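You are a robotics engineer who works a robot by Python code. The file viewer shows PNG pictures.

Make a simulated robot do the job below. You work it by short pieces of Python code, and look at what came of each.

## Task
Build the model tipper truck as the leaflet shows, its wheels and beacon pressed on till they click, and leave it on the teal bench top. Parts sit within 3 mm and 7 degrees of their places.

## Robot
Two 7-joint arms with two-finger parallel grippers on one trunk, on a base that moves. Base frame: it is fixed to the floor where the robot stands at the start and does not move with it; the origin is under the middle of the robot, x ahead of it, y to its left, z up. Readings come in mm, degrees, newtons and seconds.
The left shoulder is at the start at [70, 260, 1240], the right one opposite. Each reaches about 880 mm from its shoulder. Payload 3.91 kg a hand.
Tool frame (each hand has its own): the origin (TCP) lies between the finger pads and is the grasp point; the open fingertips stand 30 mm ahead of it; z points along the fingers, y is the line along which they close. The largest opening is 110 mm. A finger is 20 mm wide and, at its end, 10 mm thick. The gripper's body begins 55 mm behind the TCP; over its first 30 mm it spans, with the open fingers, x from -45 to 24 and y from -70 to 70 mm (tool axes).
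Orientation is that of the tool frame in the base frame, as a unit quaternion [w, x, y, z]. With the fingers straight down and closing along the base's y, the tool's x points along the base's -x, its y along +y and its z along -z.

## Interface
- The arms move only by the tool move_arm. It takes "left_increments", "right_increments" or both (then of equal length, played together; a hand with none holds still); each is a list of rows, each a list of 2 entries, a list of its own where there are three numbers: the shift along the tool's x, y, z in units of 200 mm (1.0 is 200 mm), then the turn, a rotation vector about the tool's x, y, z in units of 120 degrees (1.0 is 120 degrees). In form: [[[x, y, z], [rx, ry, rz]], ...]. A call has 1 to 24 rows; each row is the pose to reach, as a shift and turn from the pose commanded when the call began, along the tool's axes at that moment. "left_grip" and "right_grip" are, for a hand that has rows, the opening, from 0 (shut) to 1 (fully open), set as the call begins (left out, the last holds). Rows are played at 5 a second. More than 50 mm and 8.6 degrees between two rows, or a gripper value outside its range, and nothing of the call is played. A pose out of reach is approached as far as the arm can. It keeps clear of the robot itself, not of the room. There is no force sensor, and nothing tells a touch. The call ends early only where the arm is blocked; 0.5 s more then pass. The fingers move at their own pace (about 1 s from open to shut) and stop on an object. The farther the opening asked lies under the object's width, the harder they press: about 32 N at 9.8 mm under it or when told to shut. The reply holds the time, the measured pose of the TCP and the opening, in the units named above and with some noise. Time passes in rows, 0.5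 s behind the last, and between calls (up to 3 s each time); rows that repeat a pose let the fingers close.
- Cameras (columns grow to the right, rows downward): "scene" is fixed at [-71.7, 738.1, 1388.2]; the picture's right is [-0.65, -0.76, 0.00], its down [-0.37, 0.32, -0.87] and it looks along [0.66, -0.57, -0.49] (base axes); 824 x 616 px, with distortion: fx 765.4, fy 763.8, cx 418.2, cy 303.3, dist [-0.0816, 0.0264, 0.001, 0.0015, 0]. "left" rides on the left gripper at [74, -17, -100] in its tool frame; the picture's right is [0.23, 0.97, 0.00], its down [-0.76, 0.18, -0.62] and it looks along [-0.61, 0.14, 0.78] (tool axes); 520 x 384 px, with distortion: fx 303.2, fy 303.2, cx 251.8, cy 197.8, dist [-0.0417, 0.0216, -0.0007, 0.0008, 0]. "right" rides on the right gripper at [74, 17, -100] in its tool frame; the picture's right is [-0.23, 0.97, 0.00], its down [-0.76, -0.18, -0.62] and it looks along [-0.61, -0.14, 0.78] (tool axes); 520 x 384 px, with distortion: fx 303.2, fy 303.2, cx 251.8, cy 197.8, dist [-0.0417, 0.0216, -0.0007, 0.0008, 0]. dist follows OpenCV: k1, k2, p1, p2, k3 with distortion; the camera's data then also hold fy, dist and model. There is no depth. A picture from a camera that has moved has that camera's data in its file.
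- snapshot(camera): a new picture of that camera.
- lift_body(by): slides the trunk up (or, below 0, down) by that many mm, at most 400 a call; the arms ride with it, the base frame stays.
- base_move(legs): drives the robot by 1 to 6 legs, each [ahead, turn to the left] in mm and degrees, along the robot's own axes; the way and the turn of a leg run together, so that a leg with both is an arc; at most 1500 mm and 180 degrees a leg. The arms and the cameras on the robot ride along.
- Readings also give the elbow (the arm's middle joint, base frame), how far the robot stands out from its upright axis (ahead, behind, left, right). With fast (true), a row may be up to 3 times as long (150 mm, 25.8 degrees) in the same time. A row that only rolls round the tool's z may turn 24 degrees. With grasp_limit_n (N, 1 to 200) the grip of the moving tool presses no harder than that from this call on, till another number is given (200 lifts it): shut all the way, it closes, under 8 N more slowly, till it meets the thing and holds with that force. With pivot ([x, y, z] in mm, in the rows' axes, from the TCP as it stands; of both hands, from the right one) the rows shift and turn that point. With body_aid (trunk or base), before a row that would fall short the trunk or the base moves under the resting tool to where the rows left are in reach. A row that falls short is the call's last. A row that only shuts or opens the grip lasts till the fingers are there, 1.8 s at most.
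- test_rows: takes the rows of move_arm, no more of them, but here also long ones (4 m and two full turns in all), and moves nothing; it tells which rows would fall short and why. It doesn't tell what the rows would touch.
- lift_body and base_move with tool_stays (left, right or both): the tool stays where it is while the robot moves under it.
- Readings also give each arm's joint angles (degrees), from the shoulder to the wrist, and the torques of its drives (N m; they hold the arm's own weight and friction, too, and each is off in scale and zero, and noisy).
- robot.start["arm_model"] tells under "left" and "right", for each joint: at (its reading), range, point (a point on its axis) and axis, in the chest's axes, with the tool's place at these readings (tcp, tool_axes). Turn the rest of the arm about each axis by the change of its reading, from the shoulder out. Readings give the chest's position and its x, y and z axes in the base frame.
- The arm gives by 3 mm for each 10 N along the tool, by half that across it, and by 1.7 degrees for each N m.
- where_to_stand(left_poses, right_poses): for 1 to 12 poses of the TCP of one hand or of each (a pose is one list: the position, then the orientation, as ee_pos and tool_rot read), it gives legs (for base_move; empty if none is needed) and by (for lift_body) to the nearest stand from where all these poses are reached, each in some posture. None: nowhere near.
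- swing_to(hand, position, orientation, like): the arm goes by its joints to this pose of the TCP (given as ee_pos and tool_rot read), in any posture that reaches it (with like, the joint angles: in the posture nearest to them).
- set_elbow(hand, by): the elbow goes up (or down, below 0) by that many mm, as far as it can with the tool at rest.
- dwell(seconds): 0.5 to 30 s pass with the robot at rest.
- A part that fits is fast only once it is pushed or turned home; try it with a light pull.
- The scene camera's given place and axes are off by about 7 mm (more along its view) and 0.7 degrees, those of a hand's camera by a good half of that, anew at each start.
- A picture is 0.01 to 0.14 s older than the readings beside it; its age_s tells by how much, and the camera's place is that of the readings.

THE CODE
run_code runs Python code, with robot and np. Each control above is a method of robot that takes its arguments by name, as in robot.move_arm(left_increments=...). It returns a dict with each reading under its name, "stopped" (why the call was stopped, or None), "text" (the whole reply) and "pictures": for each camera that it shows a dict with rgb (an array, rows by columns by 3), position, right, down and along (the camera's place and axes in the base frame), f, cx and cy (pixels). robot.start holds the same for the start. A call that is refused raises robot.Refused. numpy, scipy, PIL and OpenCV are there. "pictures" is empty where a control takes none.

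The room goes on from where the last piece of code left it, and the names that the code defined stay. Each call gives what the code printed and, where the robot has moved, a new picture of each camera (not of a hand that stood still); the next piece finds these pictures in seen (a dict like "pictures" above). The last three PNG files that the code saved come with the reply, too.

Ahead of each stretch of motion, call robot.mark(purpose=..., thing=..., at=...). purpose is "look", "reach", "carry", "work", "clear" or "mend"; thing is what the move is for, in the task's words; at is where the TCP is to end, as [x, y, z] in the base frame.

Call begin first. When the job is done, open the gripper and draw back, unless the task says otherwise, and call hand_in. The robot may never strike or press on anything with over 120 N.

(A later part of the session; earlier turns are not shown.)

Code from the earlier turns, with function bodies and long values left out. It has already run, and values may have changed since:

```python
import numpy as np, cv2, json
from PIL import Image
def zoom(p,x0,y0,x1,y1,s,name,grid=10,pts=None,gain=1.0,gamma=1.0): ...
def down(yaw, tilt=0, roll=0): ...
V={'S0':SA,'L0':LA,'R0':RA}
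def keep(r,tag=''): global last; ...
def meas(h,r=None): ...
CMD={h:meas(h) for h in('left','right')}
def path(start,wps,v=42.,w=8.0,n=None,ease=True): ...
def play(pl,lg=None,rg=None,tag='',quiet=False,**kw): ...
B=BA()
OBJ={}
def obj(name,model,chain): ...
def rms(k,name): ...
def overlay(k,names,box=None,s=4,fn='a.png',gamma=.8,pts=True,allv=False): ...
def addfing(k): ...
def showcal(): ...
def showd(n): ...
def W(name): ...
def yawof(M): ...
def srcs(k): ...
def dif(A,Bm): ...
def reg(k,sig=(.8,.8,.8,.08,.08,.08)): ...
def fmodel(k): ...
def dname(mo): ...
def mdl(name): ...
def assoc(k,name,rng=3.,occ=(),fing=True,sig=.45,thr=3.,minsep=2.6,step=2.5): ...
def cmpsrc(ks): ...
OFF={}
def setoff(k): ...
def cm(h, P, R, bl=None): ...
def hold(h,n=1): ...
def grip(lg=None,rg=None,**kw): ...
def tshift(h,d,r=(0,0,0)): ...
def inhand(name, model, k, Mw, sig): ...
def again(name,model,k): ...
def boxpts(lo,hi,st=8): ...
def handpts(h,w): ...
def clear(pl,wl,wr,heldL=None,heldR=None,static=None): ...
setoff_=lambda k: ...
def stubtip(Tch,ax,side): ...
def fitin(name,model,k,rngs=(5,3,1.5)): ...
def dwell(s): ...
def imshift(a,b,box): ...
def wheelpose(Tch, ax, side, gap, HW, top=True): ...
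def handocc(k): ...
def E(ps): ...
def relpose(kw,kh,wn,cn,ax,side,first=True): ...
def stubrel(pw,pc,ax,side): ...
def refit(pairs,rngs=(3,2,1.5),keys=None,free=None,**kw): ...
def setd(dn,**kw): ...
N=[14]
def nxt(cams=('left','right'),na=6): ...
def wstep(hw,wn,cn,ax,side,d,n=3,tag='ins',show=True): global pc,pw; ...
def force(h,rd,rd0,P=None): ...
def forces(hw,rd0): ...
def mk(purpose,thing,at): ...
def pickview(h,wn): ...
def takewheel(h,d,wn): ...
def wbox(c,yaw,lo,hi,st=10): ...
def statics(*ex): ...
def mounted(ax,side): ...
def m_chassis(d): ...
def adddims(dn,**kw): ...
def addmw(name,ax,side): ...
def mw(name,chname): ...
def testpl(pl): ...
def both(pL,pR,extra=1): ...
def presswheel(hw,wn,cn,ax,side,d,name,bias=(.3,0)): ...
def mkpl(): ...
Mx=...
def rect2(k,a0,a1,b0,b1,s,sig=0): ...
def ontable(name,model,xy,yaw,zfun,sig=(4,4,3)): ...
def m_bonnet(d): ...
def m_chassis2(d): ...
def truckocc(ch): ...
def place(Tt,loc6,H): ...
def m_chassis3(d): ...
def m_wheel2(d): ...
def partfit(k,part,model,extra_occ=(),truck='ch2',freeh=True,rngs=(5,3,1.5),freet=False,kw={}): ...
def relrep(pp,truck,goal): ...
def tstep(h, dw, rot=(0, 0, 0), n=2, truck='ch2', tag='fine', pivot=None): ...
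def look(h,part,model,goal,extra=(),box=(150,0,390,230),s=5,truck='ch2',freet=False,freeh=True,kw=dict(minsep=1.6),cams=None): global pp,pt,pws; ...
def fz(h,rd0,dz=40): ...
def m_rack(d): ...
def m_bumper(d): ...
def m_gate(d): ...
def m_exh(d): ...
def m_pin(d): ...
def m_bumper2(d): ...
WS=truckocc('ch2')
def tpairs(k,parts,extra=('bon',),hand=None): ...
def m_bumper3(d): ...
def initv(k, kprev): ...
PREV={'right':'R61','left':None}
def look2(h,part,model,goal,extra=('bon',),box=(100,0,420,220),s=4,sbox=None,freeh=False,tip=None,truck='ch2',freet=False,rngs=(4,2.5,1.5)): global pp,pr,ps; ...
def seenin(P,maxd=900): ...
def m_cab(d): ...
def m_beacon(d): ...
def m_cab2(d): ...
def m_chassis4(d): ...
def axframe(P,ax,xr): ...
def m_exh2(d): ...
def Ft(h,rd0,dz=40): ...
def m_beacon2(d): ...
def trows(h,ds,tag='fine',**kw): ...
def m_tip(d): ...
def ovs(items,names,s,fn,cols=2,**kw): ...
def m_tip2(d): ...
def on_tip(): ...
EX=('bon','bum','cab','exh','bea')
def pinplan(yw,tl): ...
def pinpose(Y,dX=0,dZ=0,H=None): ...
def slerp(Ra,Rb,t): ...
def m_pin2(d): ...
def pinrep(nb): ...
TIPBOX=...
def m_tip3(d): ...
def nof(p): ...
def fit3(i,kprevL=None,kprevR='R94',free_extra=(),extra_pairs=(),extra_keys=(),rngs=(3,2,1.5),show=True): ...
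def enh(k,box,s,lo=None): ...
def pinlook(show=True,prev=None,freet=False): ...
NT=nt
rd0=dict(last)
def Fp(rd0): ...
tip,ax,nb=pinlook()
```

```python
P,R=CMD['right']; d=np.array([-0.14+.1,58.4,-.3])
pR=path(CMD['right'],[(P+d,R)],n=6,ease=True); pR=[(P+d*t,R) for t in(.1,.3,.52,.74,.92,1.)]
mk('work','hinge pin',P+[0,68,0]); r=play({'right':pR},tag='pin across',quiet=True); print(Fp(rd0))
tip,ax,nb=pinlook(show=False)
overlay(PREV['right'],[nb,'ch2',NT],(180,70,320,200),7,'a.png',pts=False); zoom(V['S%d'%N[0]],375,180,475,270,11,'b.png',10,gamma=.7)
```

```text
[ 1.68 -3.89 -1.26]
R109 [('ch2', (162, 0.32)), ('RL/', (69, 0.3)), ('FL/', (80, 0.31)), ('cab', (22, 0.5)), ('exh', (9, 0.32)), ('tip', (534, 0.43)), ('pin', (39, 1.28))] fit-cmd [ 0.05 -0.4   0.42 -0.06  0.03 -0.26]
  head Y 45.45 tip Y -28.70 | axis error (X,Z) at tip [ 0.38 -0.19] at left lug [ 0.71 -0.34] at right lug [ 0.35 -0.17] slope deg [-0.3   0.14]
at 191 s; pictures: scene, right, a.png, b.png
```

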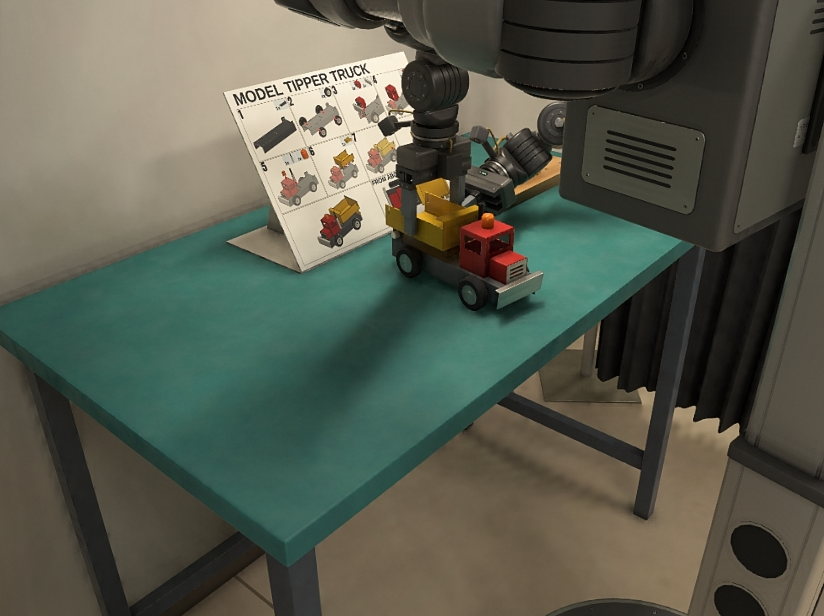

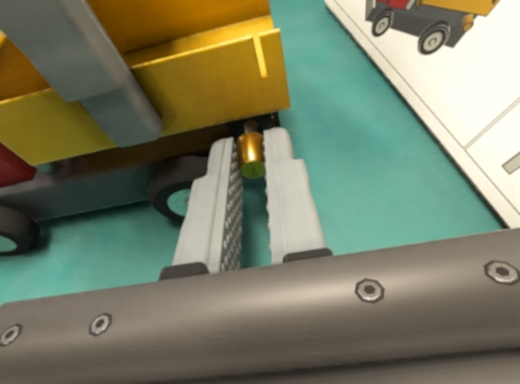

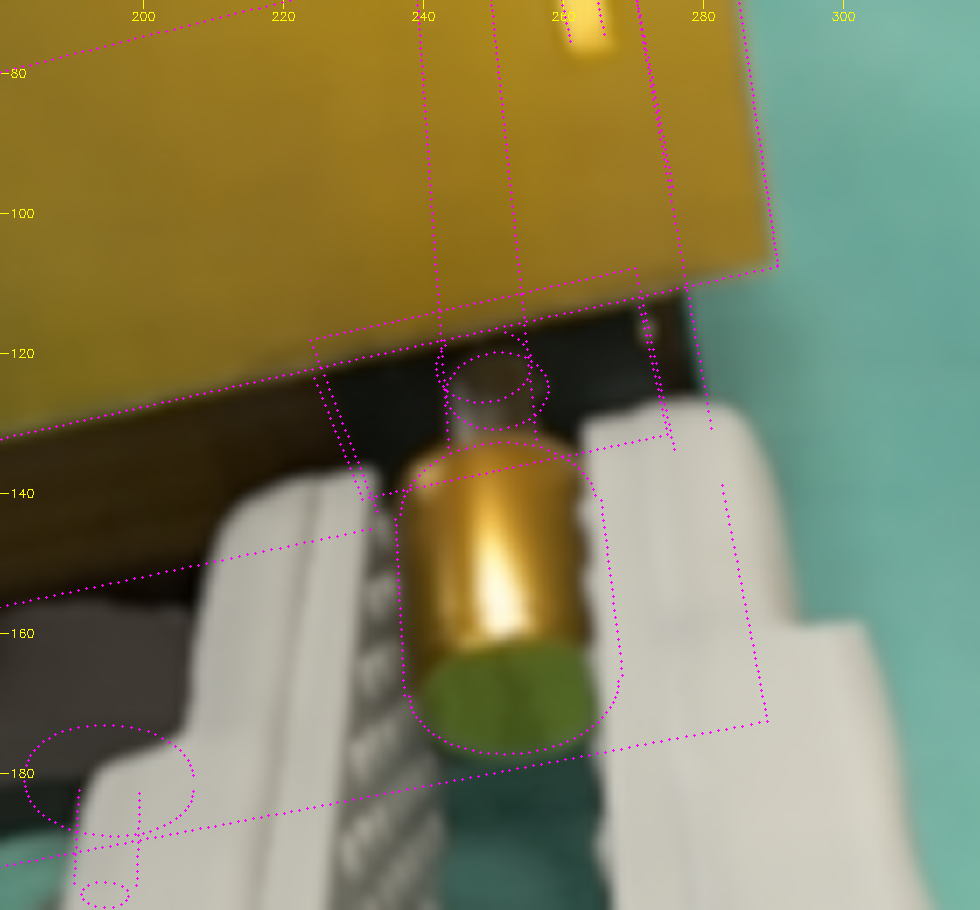

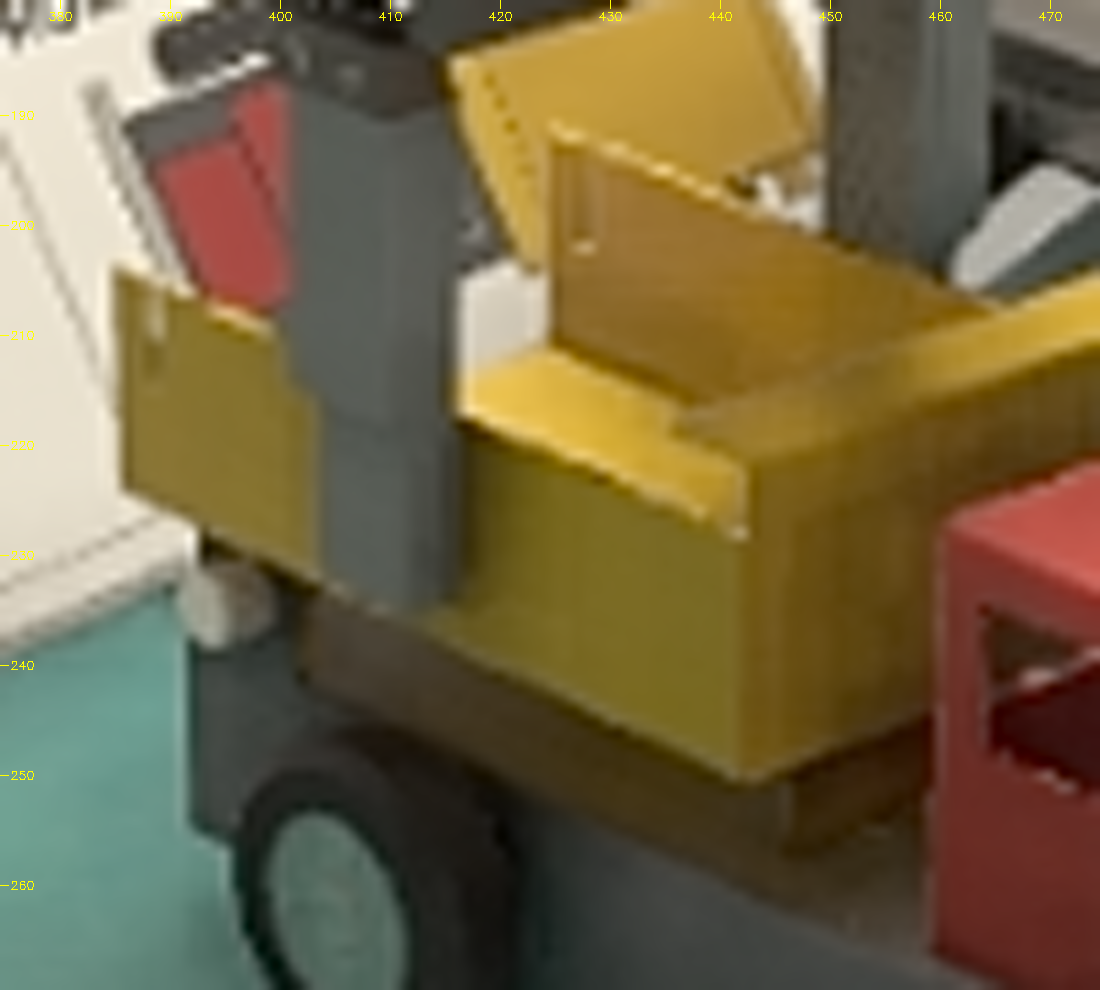

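```python
import inspect
tip,ax,nb=pinlook()
print(meas('left'),meas('right')); print(last['left_grip_width'],last['right_grip_width'], last['right_joint angles'])
Image.fromarray(V['S%d'%N[0]]['rgb'].astype(np.uint8)).save('b.png')
Image.fromarray(V['R%d'%N[0]]['rgb'].astype(np.uint8)).resize((1040,768),Image.LANCZOS).save('c.png')
```

```text
R110 [('ch2', (160, 0.31)), ('RL/', (68, 0.28)), ('FL/', (84, 0.34)), ('cab', (21, 0.43)), ('exh', (9, 0.34)), ('tip', (534, 0.43)), ('pin', (39, 1.36))] fit-cmd [ 0.05 -0.4   0.43 -0.06  0.03 -0.26]
  head Y 45.45 tip Y -28.70 | axis error (X,Z) at tip [ 0.38 -0.18] at left lug [ 0.71 -0.34] at right lug [ 0.35 -0.17] slope deg [-0.3   0.14]
(array([724.1,   0.5, 965. ]), array([[ 1.  ,  0.  ,  0.01],
       [ 0.  , -1.  ,  0.  ],
       [ 0.01,  0.  , -1.  ]])) (array([767.7, -76.7, 921.6]), array([[-0.  ,  1.  , -0.  ],
       [ 0.31,  0.  ,  0.95],
       [ 0.95,  0.  , -0.31]]))
83.0 12.6 [57.2, 32.9, -88.7, 75.5, -20.7, 35.7, -136.3]
at 191 s; pictures: a.png, b.png, c.png
```

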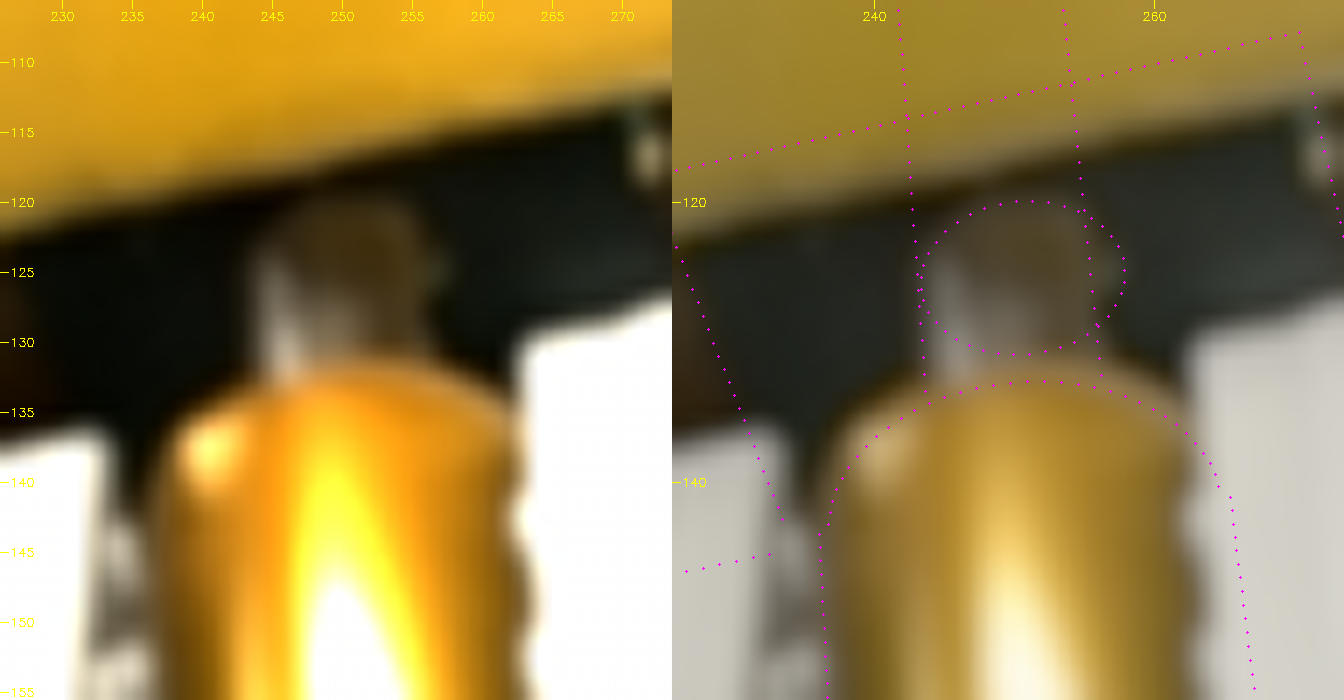

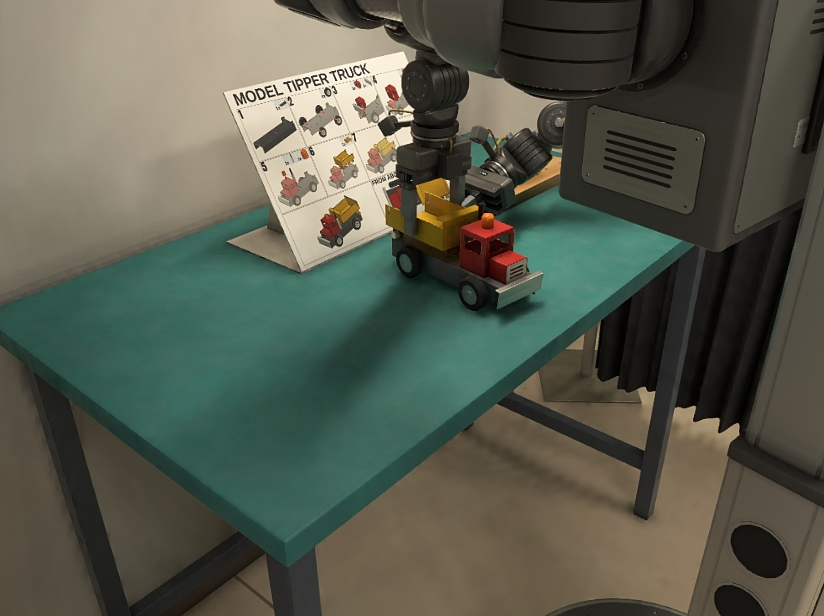

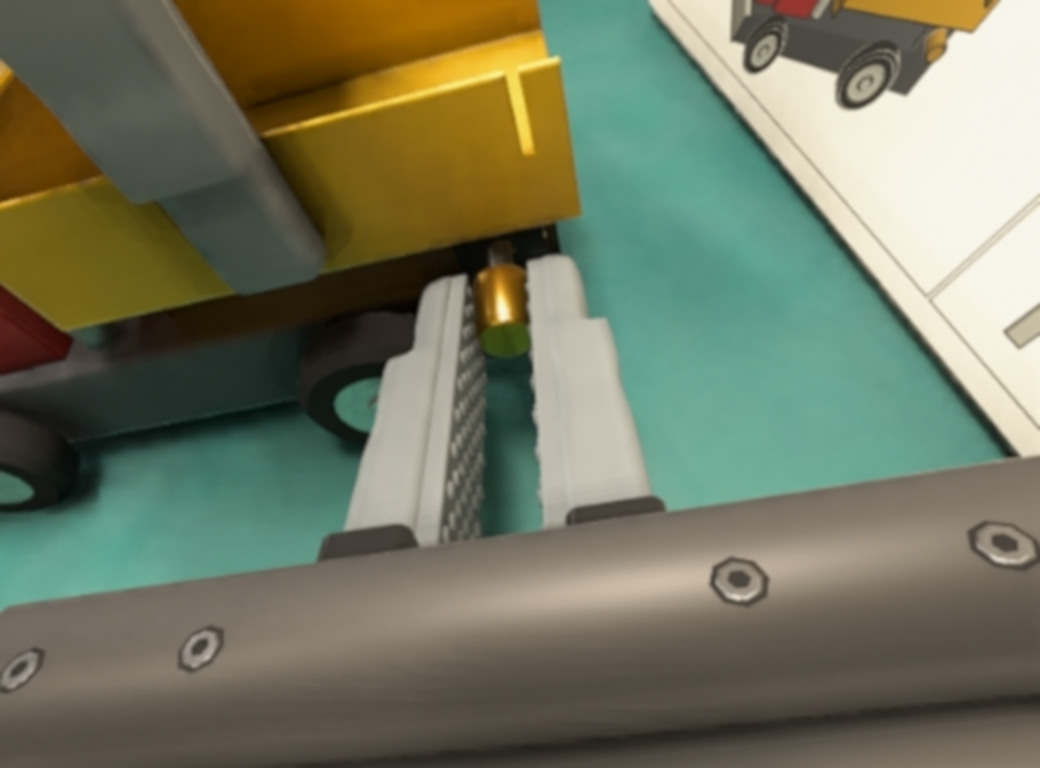

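```python
showd('d_chassis') if 'd_chassis' in getattr(B,'dims',{}) else None
try:
    print(B.d('d_chassis'))
except Exception as e: print(e)
print(B.d('d_pin'))
Hm=B.F(['v_R110']); Mx=inv(W('ch2'))@Hm
for y in (6.3,17.3,-6.3,-17.3):
    print(y, ap(Mx,[[10,y,30],[-10,y,30],[10,y,20]]).round(1).tolist())
print(inv(Hm)@W(nb))
```

```text
Traceback (most recent call last):
  File "code192", line 1, in <module>
    showd('d_chassis') if 'd_chassis' in getattr(B,'dims',{}) else None
                          ^^^^^^^^^^^^^^^^^^^^^^^^^^^^^^^^^^^
TypeError: argument of type 'method' is not iterable
at 191 s; pictures: none, as the robot has not moved
```

```python
try:
    print({k:round(v,1) for k,v in B.d('d_chassis').items()})
except Exception as e: print(e)
print(B.d('d_pin'))
Hm=B.F(['v_R110']); Mx=inv(W('ch2'))@Hm
for y in (6.3,17.3,-6.3,-17.3):
    print(y, ap(Mx,[[10,y,30],[-10,y,30],[10,y,20]]).round(1).tolist())
print(inv(Hm)@W(nb))
```

```text
{'L': np.float64(239.9), 'W': np.float64(70.0), 'H': np.float64(31.8), 'rb': np.float64(2.9), 'lw': np.float64(22.1), 'lh': np.float64(17.9), 'af': np.float64(48.1), 'ar': np.float64(185.9), 'az': np.float64(20.9), 'sl': np.float64(13.0), 'sr': np.float64(2.5), 'kt': np.float64(2.3), 'kr': np.float64(6.9), 'n0': np.float64(13.5), 'n1': np.float64(33.5), 'ny': np.float64(21.1), 'c0': np.float64(53.5), 'c1': np.float64(80.2), 'cy': np.float64(29.1), 'bx': np.float64(4.1), 'bh': np.float64(18.5), 'tx': np.float64(125.7), 'th': np.float64(15.3), 'ex': np.float64(103.1), 'ey': np.float64(21.9), 'hx': np.float64(226.0), 'hz': np.float64(10.0), 'hr': np.float64(3.5), 'ul': np.float64(7.1), 'ur': np.float64(5.8)}
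{'rh': np.float64(6.821440982667172), 'hh': np.float64(14.927600182433048), 'r': np.float64(2.994231144186441), 'L': np.float64(74.15580393269288)}
6.3 [[-231.6, 45.6, 15.8], [-231.6, 51.9, -3.2], [-231.6, 55.2, 18.9]]
17.3 [[-242.6, 45.6, 15.8], [-242.6, 51.9, -3.2], [-242.6, 55.2, 18.9]]
-6.3 [[-219.0, 45.7, 15.8], [-219.0, 51.9, -3.2], [-219.0, 55.2, 18.9]]
-17.3 [[-208.0, 45.7, 15.8], [-208.0, 51.9, -3.2], [-208.0, 55.2, 18.9]]
[[-0.    0.95 -0.31  4.16]
 [ 1.   -0.   -0.01 -0.03]
 [-0.01 -0.31 -0.95 32.11]
 [ 0.    0.    0.    1.  ]]
at 191 s; pictures: none, as the robot has not moved
```

```python
rd0=last
P=CMD['right'][0]+W('ch2')[:3,:3]@np.array([-0.3,-10.4,0.15])
mk('work','hinge pin',P)
trows('right',[[-0.3,-2,0.15],[-0.3,-4,0.15],[-0.3,-6,0.15],[-0.3,-6,0.15]])
print(Fp(rd0).round(1), meas('right')[0], meas('left')[0])
tip,ax,nb=pinlook()
```

```text
[-0.6  0.5  0. ] [769.2 -71.2 921.6] [724.    0.6 965. ]
R111 [('ch2', (149, 0.25)), ('RL/', (63, 0.29)), ('FL/', (76, 0.2)), ('cab', (18, 0.39)), ('exh', (7, 0.97)), ('tip', (533, 0.43)), ('pin', (31, 1.63))] fit-cmd [-0.18 -0.35  0.26  0.07  0.05 -0.19]
  head Y 39.39 tip Y -34.76 | axis error (X,Z) at tip [0.43 0.05] at left lug [ 0.71 -0.29] at right lug [0.43 0.05] slope deg [-0.23  0.27]
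at 192 s; pictures: scene, right, a.png
```

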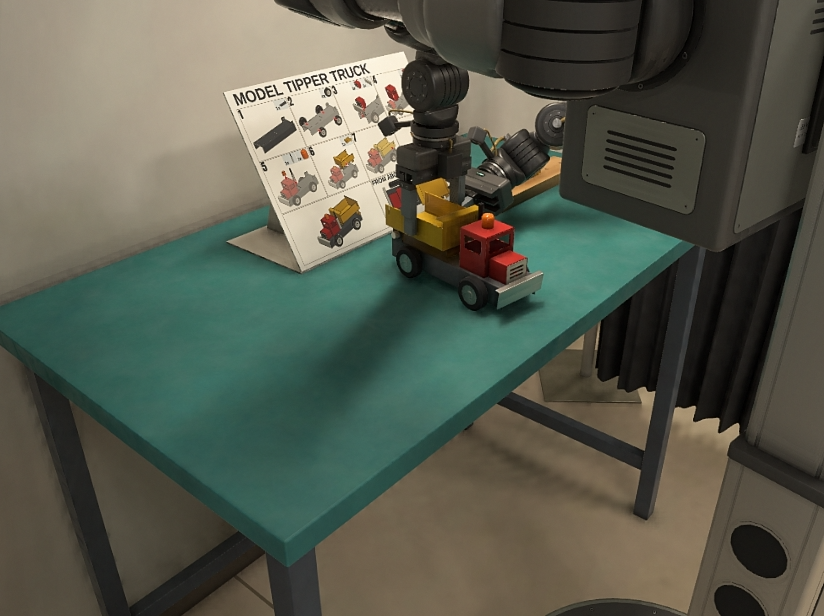

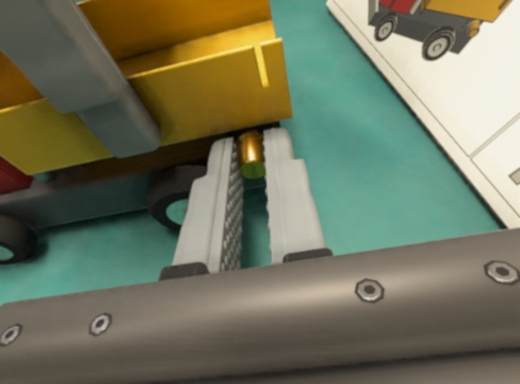

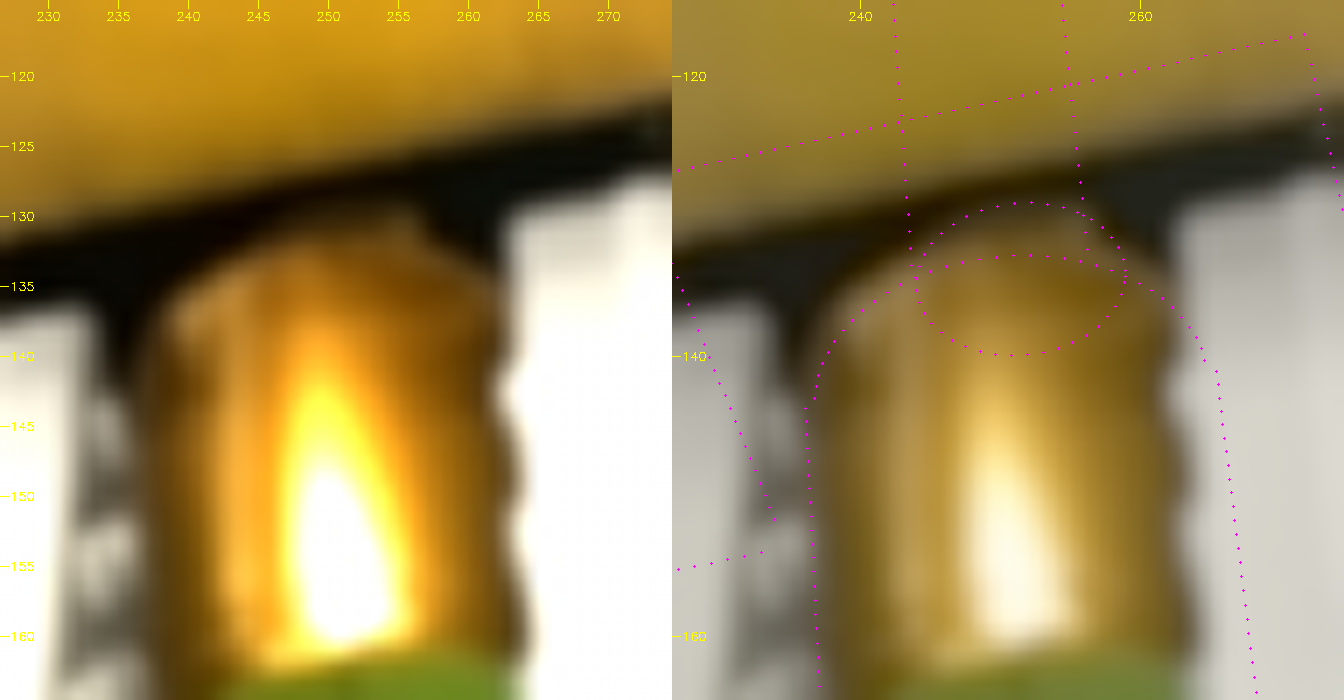

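```python
trows('right',[[-0.1,-2.2,0.],[-0.2,-4.2,0.],[-0.2,-5.2,0.],[-0.2,-5.2,0.]])
print(Fp(rd0).round(1), meas('right')[0], meas('left')[0])
tip,ax,nb=pinlook()
```

```text
[-1.9 -0.2  0.4] [769.  -67.2 921.3] [724.    0.5 965. ]
R112 [('ch2', (147, 0.19)), ('RL/', (58, 0.37)), ('FL/', (66, 0.29)), ('cab', (16, 0.36)), ('exh', (6, 0.77)), ('tip', (542, 0.4)), ('pin', (18, 1.48))] fit-cmd [ 0.36 -1.35  0.39 -0.02  0.06 -0.08]
  head Y 35.20 tip Y -38.96 | axis error (X,Z) at tip [-0.09  0.01] at left lug [ 0.06 -0.24] at right lug [-0.08 -0.01] slope deg [-0.12  0.19]
at 193 s; pictures: scene, right, a.png
```

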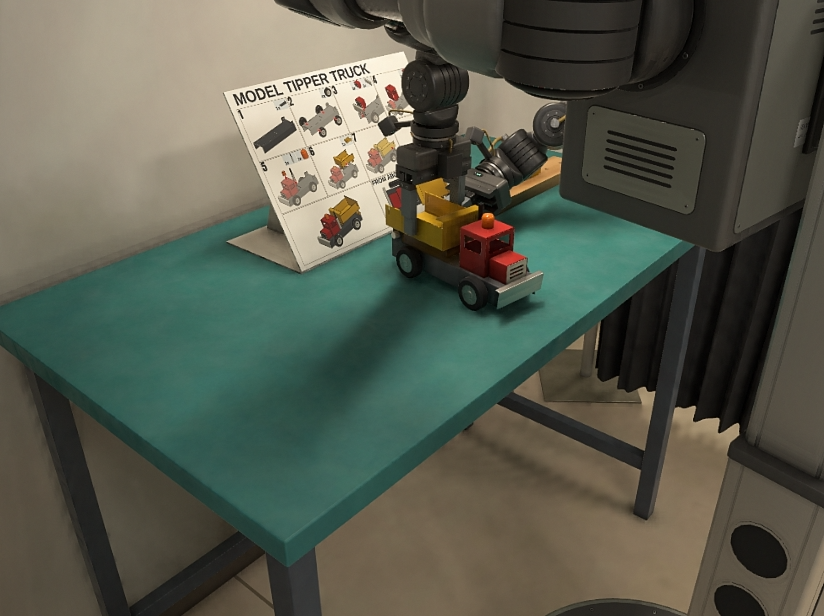

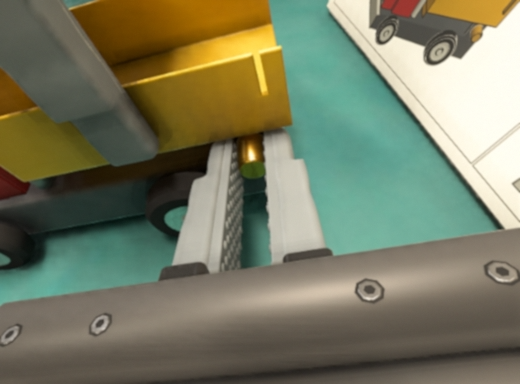

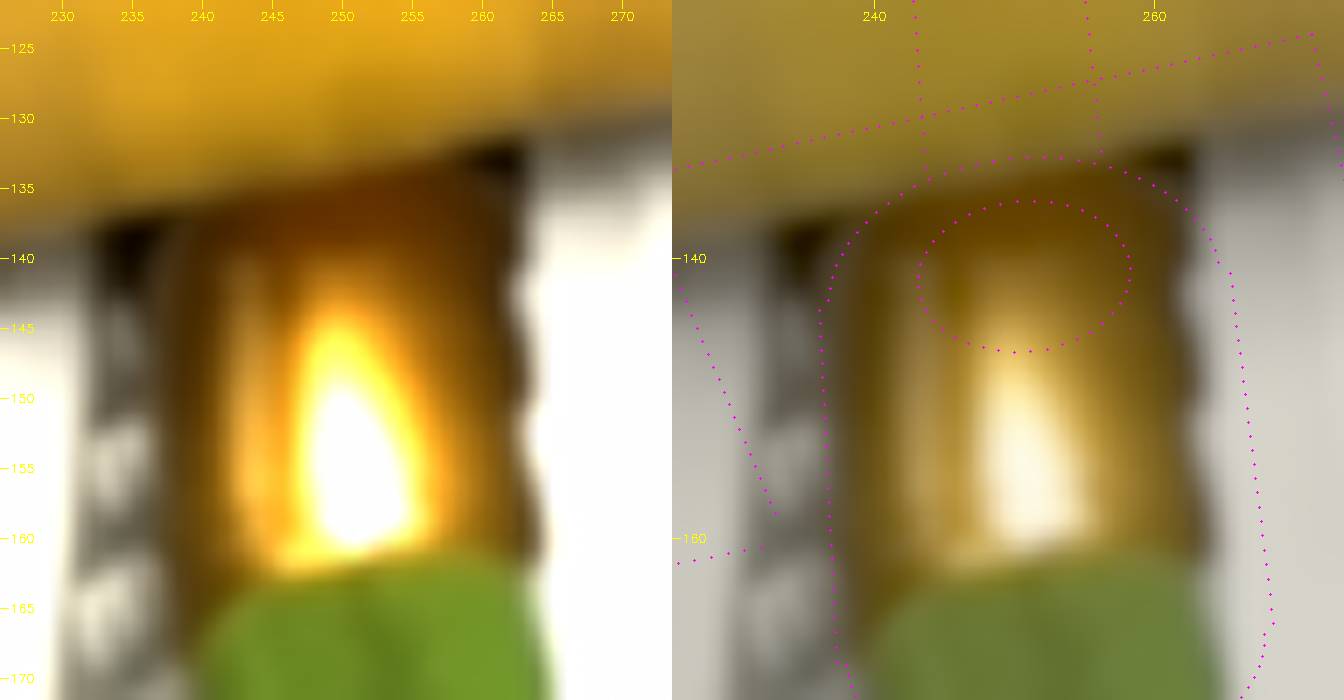

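```python
trows('right',[[0.1,-1.2,0.],[0.1,-2.2,0.],[0.1,-2.2,0.]])
print(Fp(rd0).round(1), meas('right')[0], meas('left')[0])
tip,ax,nb=pinlook()
```

```text
[-1.7 -4.3 -0.3] [768.8 -67.  921.3] [724.    0.6 965. ]
R113 [('ch2', (153, 0.2)), ('RL/', (58, 0.37)), ('FL/', (74, 0.3)), ('cab', (15, 0.35)), ('exh', (7, 0.85)), ('tip', (547, 0.39)), ('pin', (17, 1.5))] fit-cmd [ 0.28 -3.47  0.41 -0.03  0.06 -0.24]
  head Y 35.12 tip Y -39.03 | axis error (X,Z) at tip [-0.21 -0.01] at left lug [ 0.16 -0.23] at right lug [-0.18 -0.03] slope deg [-0.28  0.17]
at 194 s; pictures: scene, a.png
```

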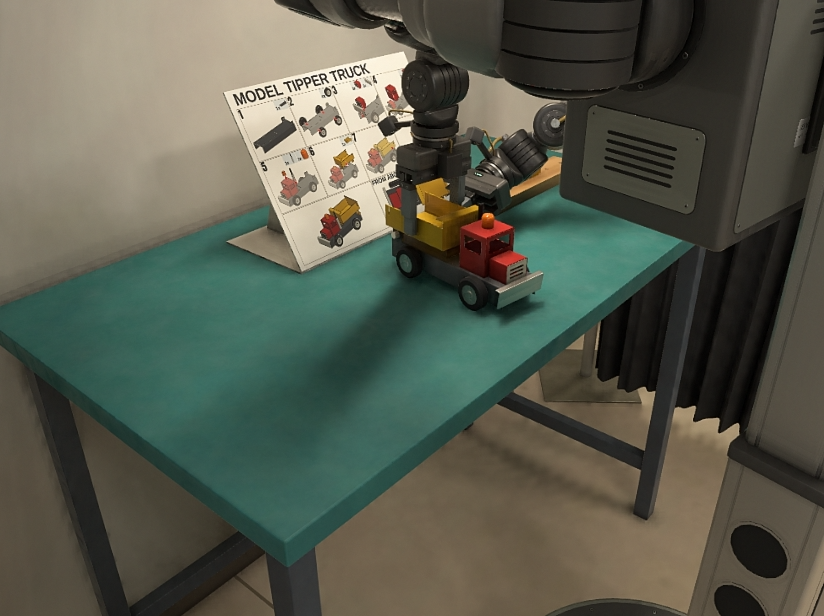

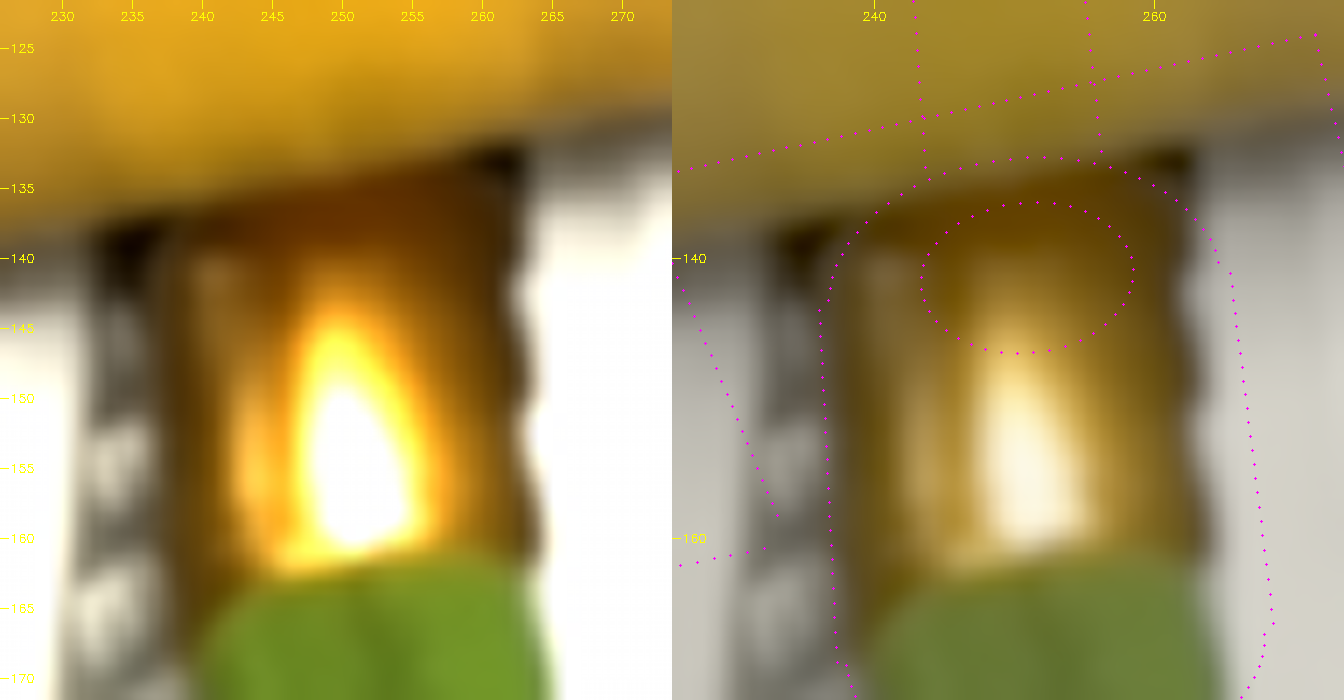

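```python
print(OFF, last['left_joint angles'], last['right_joint angles'], last['chest position'])
print(B.d('d_gate'), to6(W('ga0')))
```

```text
{'left': array([1.2, 0. , 0.5, 0. , 0. , 0. ]), 'right': array([0.5, 0.2, 0.5, 0. , 0. , 0. ])} [92.1, -2.5, -111.8, 84.4, -68.4, 3.8, -2.5] [57.3, 31.7, -88.6, 75.1, -20.7, 35.0, -136.0] [222.4, -1.3, 1313.6]
{'le': np.float64(47.301078588198756), 'he': np.float64(21.35800623459328), 'll': np.float64(41.446375441880946), 'hl': np.float64(19.998738932533048), 't': np.float64(1.2)} [ 862.75 -379.02  888.86    0.4     0.18 -171.45]
at 194 s; pictures: none, as the robot has not moved
```

```python
Rt=W('ch2')[:3,:3]; G=W('ga0'); gy=np.degrees(np.arctan2(G[1,0],G[0,0]))%360; print(gy, G[:3,:3].round(3))
Pr,Rr=CMD['right']; Pl,Rl=CMD['left']
Pr1=Pr+Rt@np.array([0,2.6,0])
Rg=down(gy+90); print(Rg.round(2))
Ph=G[:3,3]+[0,0,0]; Ph[2]=965
def planR(P1):
    a=P1+Rt@np.array([0,24,0.])
    p1=path((P1,Rr),[(a,Rr)],v=14,n=2,ease=False)
    p2=path((a,Rr),[(a+[0,-45,28],slerp(Rr,Rg,.10),25),(np.array([815,-270,1000.]),slerp(Rr,Rg,.65),60),cm('right',Ph,Rg)],v=38,w=7.5)
    return p1+p2
pR=planR(Pr1); print(len(pR))
# left park pose candidates: where do the slot, the bush, the truck fall in the left picture?
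def camof(h,P,R):
    s=1 if h=='right' else -1
    C=P+R@np.array([74,17*s,-100.]); r=R@np.array([-.23*s,.97,0]); d=R@np.array([-.76,-.18*s,-.62]); a=R@np.array([-.61,-.14*s,.78]); return C,r,d,a
def uv(h,P,R,X):
    C,r,d,a=camof(h,P,R); q=np.atleast_2d(X)-C; return np.c_[252+303*(q@r)/(q@a),198+303*(q@d)/(q@a),np.linalg.norm(q,axis=1)].round(0)
pts=ap(W('ch2'),[[-237.5,-41,56],[-237.5,41,56],[-226,-41,10],[-186,-52,-21],[-48,-52,-21],[0,0,0],[-67,0,82]])
for P,yaw in [((770,170,1020),250),((760,160,1010),270),((790,150,1010),255),((740,150,1000),280)]:
    print(P,yaw,uv('left',np.array(P,float),down(yaw),pts).tolist())
```

```text
188.5459377799903 [[-0.99  0.15 -0.  ]
 [-0.15 -0.99 -0.  ]
 [-0.01 -0.    1.  ]]
[[-0.15  0.99  0.  ]
 [ 0.99  0.15  0.  ]
 [ 0.    0.   -1.  ]]
13
(770, 170, 1020) 250 [[283.0, 271.0, 258.0], [287.0, 323.0, 327.0], [267.0, 233.0, 289.0], [226.0, 207.0, 309.0], [97.0, 218.0, 358.0], [69.0, 269.0, 402.0], [96.0, 337.0, 326.0]]
(760, 160, 1010) 270 [[243.0, 276.0, 246.0], [225.0, 328.0, 315.0], [232.0, 232.0, 275.0], [194.0, 194.0, 290.0], [37.0, 166.0, 327.0], [-20.0, 215.0, 369.0], [1.0, 306.0, 295.0]]
(790, 150, 1010) 255 [[244.0, 267.0, 237.0], [248.0, 323.0, 305.0], [232.0, 226.0, 269.0], [191.0, 196.0, 292.0], [48.0, 199.0, 349.0], [14.0, 253.0, 394.0], [32.0, 330.0, 315.0]]
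(740, 150, 1000) 280 [[244.0, 283.0, 237.0], [210.0, 334.0, 303.0], [233.0, 236.0, 264.0], [197.0, 190.0, 274.0], [28.0, 135.0, 298.0], [-52.0, 180.0, 338.0], [-32.0, 289.0, 266.0]]
at 194 s; pictures: none, as the robot has not moved
```

```python
PLp=np.array([780,220,1060.]); RLp=down(195)
print(uv('left',PLp,RLp,pts).tolist())
pL=path((Pl,Rl),[(Pl+[0,0,62],Rl,20),(PLp,RLp)],v=32,w=6)
print(len(pL))
pl=both(pL,pR,1)
TIPP=ap(W(NT),TIPBOX)
sv=CMD['right']; 
testpl(pl)
clear(pl,104,18,static=np.vstack([statics(),TIPP]))
print(np.array([p[0] for p in pl['right']]).round(0).T)
print(np.array([p[0] for p in pl['left']]).round(0).T)
```

```text
[[439.0, 200.0, 299.0], [502.0, 233.0, 362.0], [407.0, 179.0, 334.0], [362.0, 185.0, 362.0], [295.0, 256.0, 428.0], [308.0, 298.0, 472.0], [352.0, 332.0, 389.0]]
10
14 rows: every row is in reach
LR gap / height L / height R / static L,R
[[ 23  56  78 117 170 224 273 310 350 378 398 421 429 429]
 [ 90 121 138 143 148 153 158 163 167 170 170 170 170 170]
 [ 36  36  50  67  76  83  90  96  99  96  88  78  74  74]
 [ 10  22  37  42  47  53  69  93 118 116 116 116 116 116]
 [  2  13  30  49  70  67  65  71  72  58  38  29  25  25]]
[[ 770.  770.  770.  773.  780.  789.  797.  807.  817.  829.  842.  856.  862.  862.]
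 [ -78.  -90. -108. -140. -167. -192. -218. -244. -271. -301. -332. -365. -379. -379.]
 [ 922.  922.  933.  951.  962.  971.  980.  988.  991.  988.  980.  969.  964.  964.]]
[[ 723.  723.  729.  737.  745.  753.  761.  769.  776.  780.  780.  780.  780.  780.]
 [   1.    2.   25.   55.   85.  116.  146.  176.  206.  220.  220.  220.  220.  220.]
 [ 980. 1012. 1028. 1033. 1038. 1043. 1048. 1053. 1058. 1060. 1060. 1060. 1060. 1060.]]
at 194 s; pictures: scene
```

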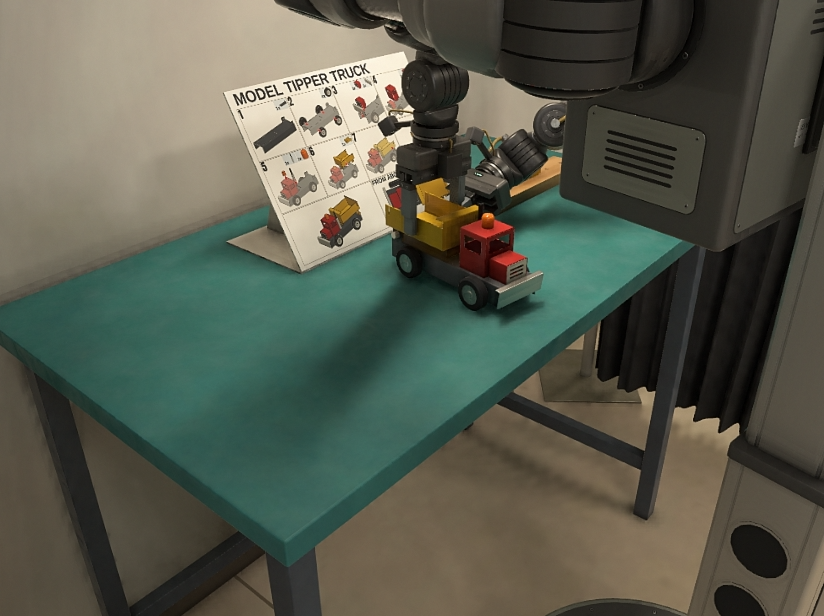

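```python
a=Pr1+Rt@np.array([0,26,0.])
mk('clear','hinge pin',a)
play({'right':[(Pr1,Rr),(Pr1,Rr)]},quiet=True,tag='ease')
print(meas('right')[0])
play({'right':hold('right',1),'left':hold('left',1)},lg=104,rg=17.5,quiet=True,tag='open')
print(last['left_grip_width'],last['right_grip_width'],meas('right')[0],meas('left')[0])
if last['left_grip_width']>100 and last['right_grip_width']>16:
    p1=path((Pr1,Rr),[(a,Rr)],v=14,n=3,ease=False)
    play(both(pL,p1,1),tag='clear')
```

```text
[768.9 -66.9 921.3]
104.0 17.6 [769.  -67.  921.1] [723.6   0.2 962.1]
left pos [ 777.6  221.7 1060.5] err(tool) [-1.88 -2.26 -0.5 ] rot [ 0.04 -0.34 -0.06] grip 104.0 q [106.7, 25.5, -116.4, 94.6, -69.9, 13.8, -6.9]
right pos [771.6 -92.4 921.7] err(tool) [ 0.02  1.79 -0.31] rot [-0.1  -0.08 -0.04] grip 17.6 q [57.9, 34.4, -88.8, 75.5, -21.2, 37.4, -136.4]
t 197.7 stopped None chest [223.1, 0.3, 1308.4]
at 198 s; pictures: scene, right, left
```

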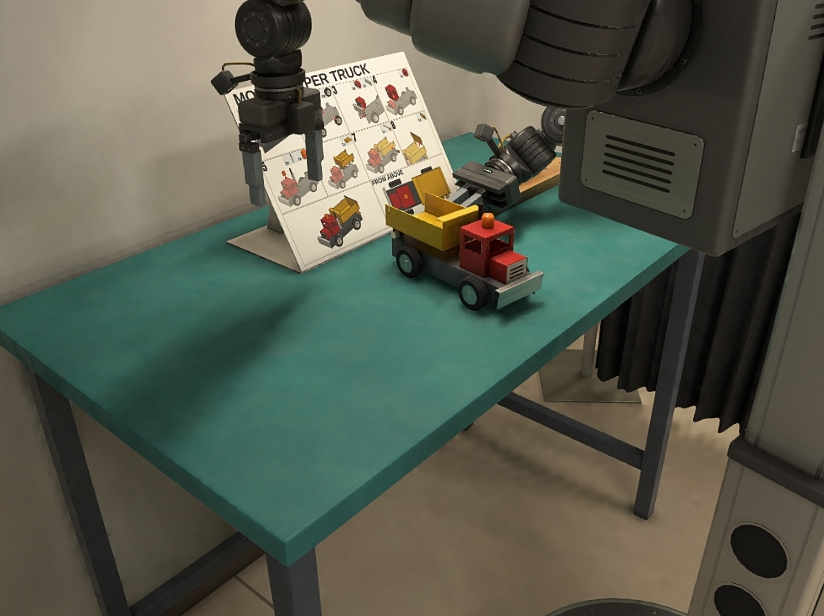

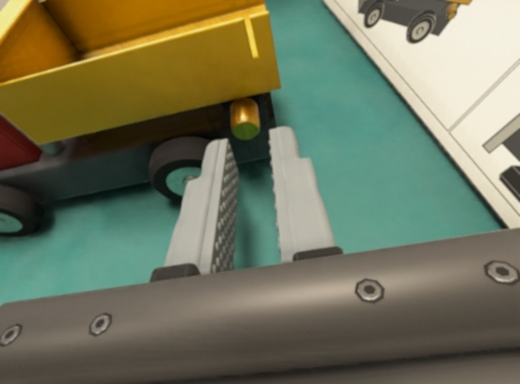

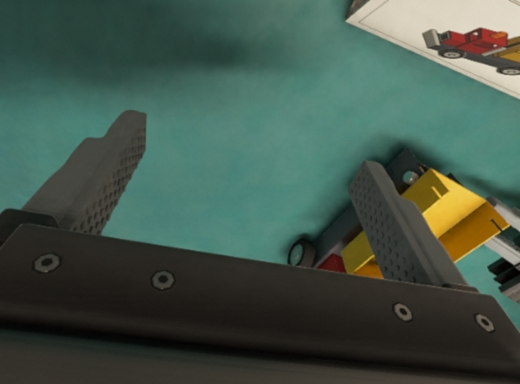

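```python
i=nxt(('right','left','scene'),10); kr,kl,ks_='R%d'%i,'L%d'%i,'S%d'%i; initv(kr,PREV['right']); PREV['right']=kr
print(to6(inv(W('ch2'))@W(NT)), to6(inv(W('ch2'))@W(nb)))
```

```text
[-125.52   -0.63   -0.08   -0.15    0.1    -0.02] [-225.86   35.12    9.74    0.33  127.34  126.96]
at 198 s; pictures: none, as the robot has not moved
```

```python
print(OBJ['bon'],OBJ['ch2'],OBJ[NT],OBJ[WS[0]])
B.frame('tipS',inv(W('ch2'))@W(NT),[1,1,1,1,1,1]); obj('tipS','tip',['ch2','tipS'])
B.frame('pinS',inv(W('ch2'))@W(nb),[.5,.5,3,.7,.7,.01]); obj('pinS','pin',['ch2','pinS'])
print(to6(W('tipS')),to6(W(NT)))
pr=tpairs(kr,['tipS','pinS'],EX)
tr=[p for p in pr if p[1]!='pinS']
refit(tr,(4,2.5,1.5),keys=E(tr),free=['v_'+kr],minsep=1.4,step=1.3)
refit(pr,(3,1.5,1.5),keys=E(pr),free=['v_'+kr,'tipS','pinS'],minsep=1.4,step=1.3)
print([(p[1][:4],rms(*p)) for p in pr if rms(*p)])
print('tip',to6(inv(W('ch2'))@W('tipS'))); pinrep('pinS')
Image.fromarray(np.hstack([enh(kr,(200,70,300,160),7),overlay(kr,['pinS','ch2','tipS'],(200,70,300,160),7,None,gamma=.6,pts=False)])).save('a.png')
Image.fromarray(enh(kl,(370,130,520,260),8)).save('b.png')
Image.fromarray(enh(ks_,(370,175,560,320),6)).save('c.png')
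```

```text
('bonnet', ['ch2', 'o_bon']) ('chassis', ['ch2']) ('tip', ['v_L104', 'h_tip']) ('wheel', ['ch2', 'mw_FR'])
[ 669.49    0.26  905.59    0.31   -0.14 -179.88] [ 669.49    0.26  905.59    0.31   -0.14 -179.88]
[('ch2', (169, 0.33)), ('RL/c', (107, 0.27)), ('FL/c', (94, 0.2)), ('cab', (31, 0.28)), ('exh', (48, 0.53)), ('tipS', (691, 0.37)), ('pinS', (33, 0.42))]
tip [-127.05    0.36    0.92   -0.28   -0.26    0.44]
  head Y 35.66 tip Y -38.49 | axis error (X,Z) at tip [-1.47 -0.22] at left lug [-1.55 -0.64] at right lug [-1.48 -0.24] slope deg [0.06 0.33]
at 198 s; pictures: a.png, b.png, c.png
```

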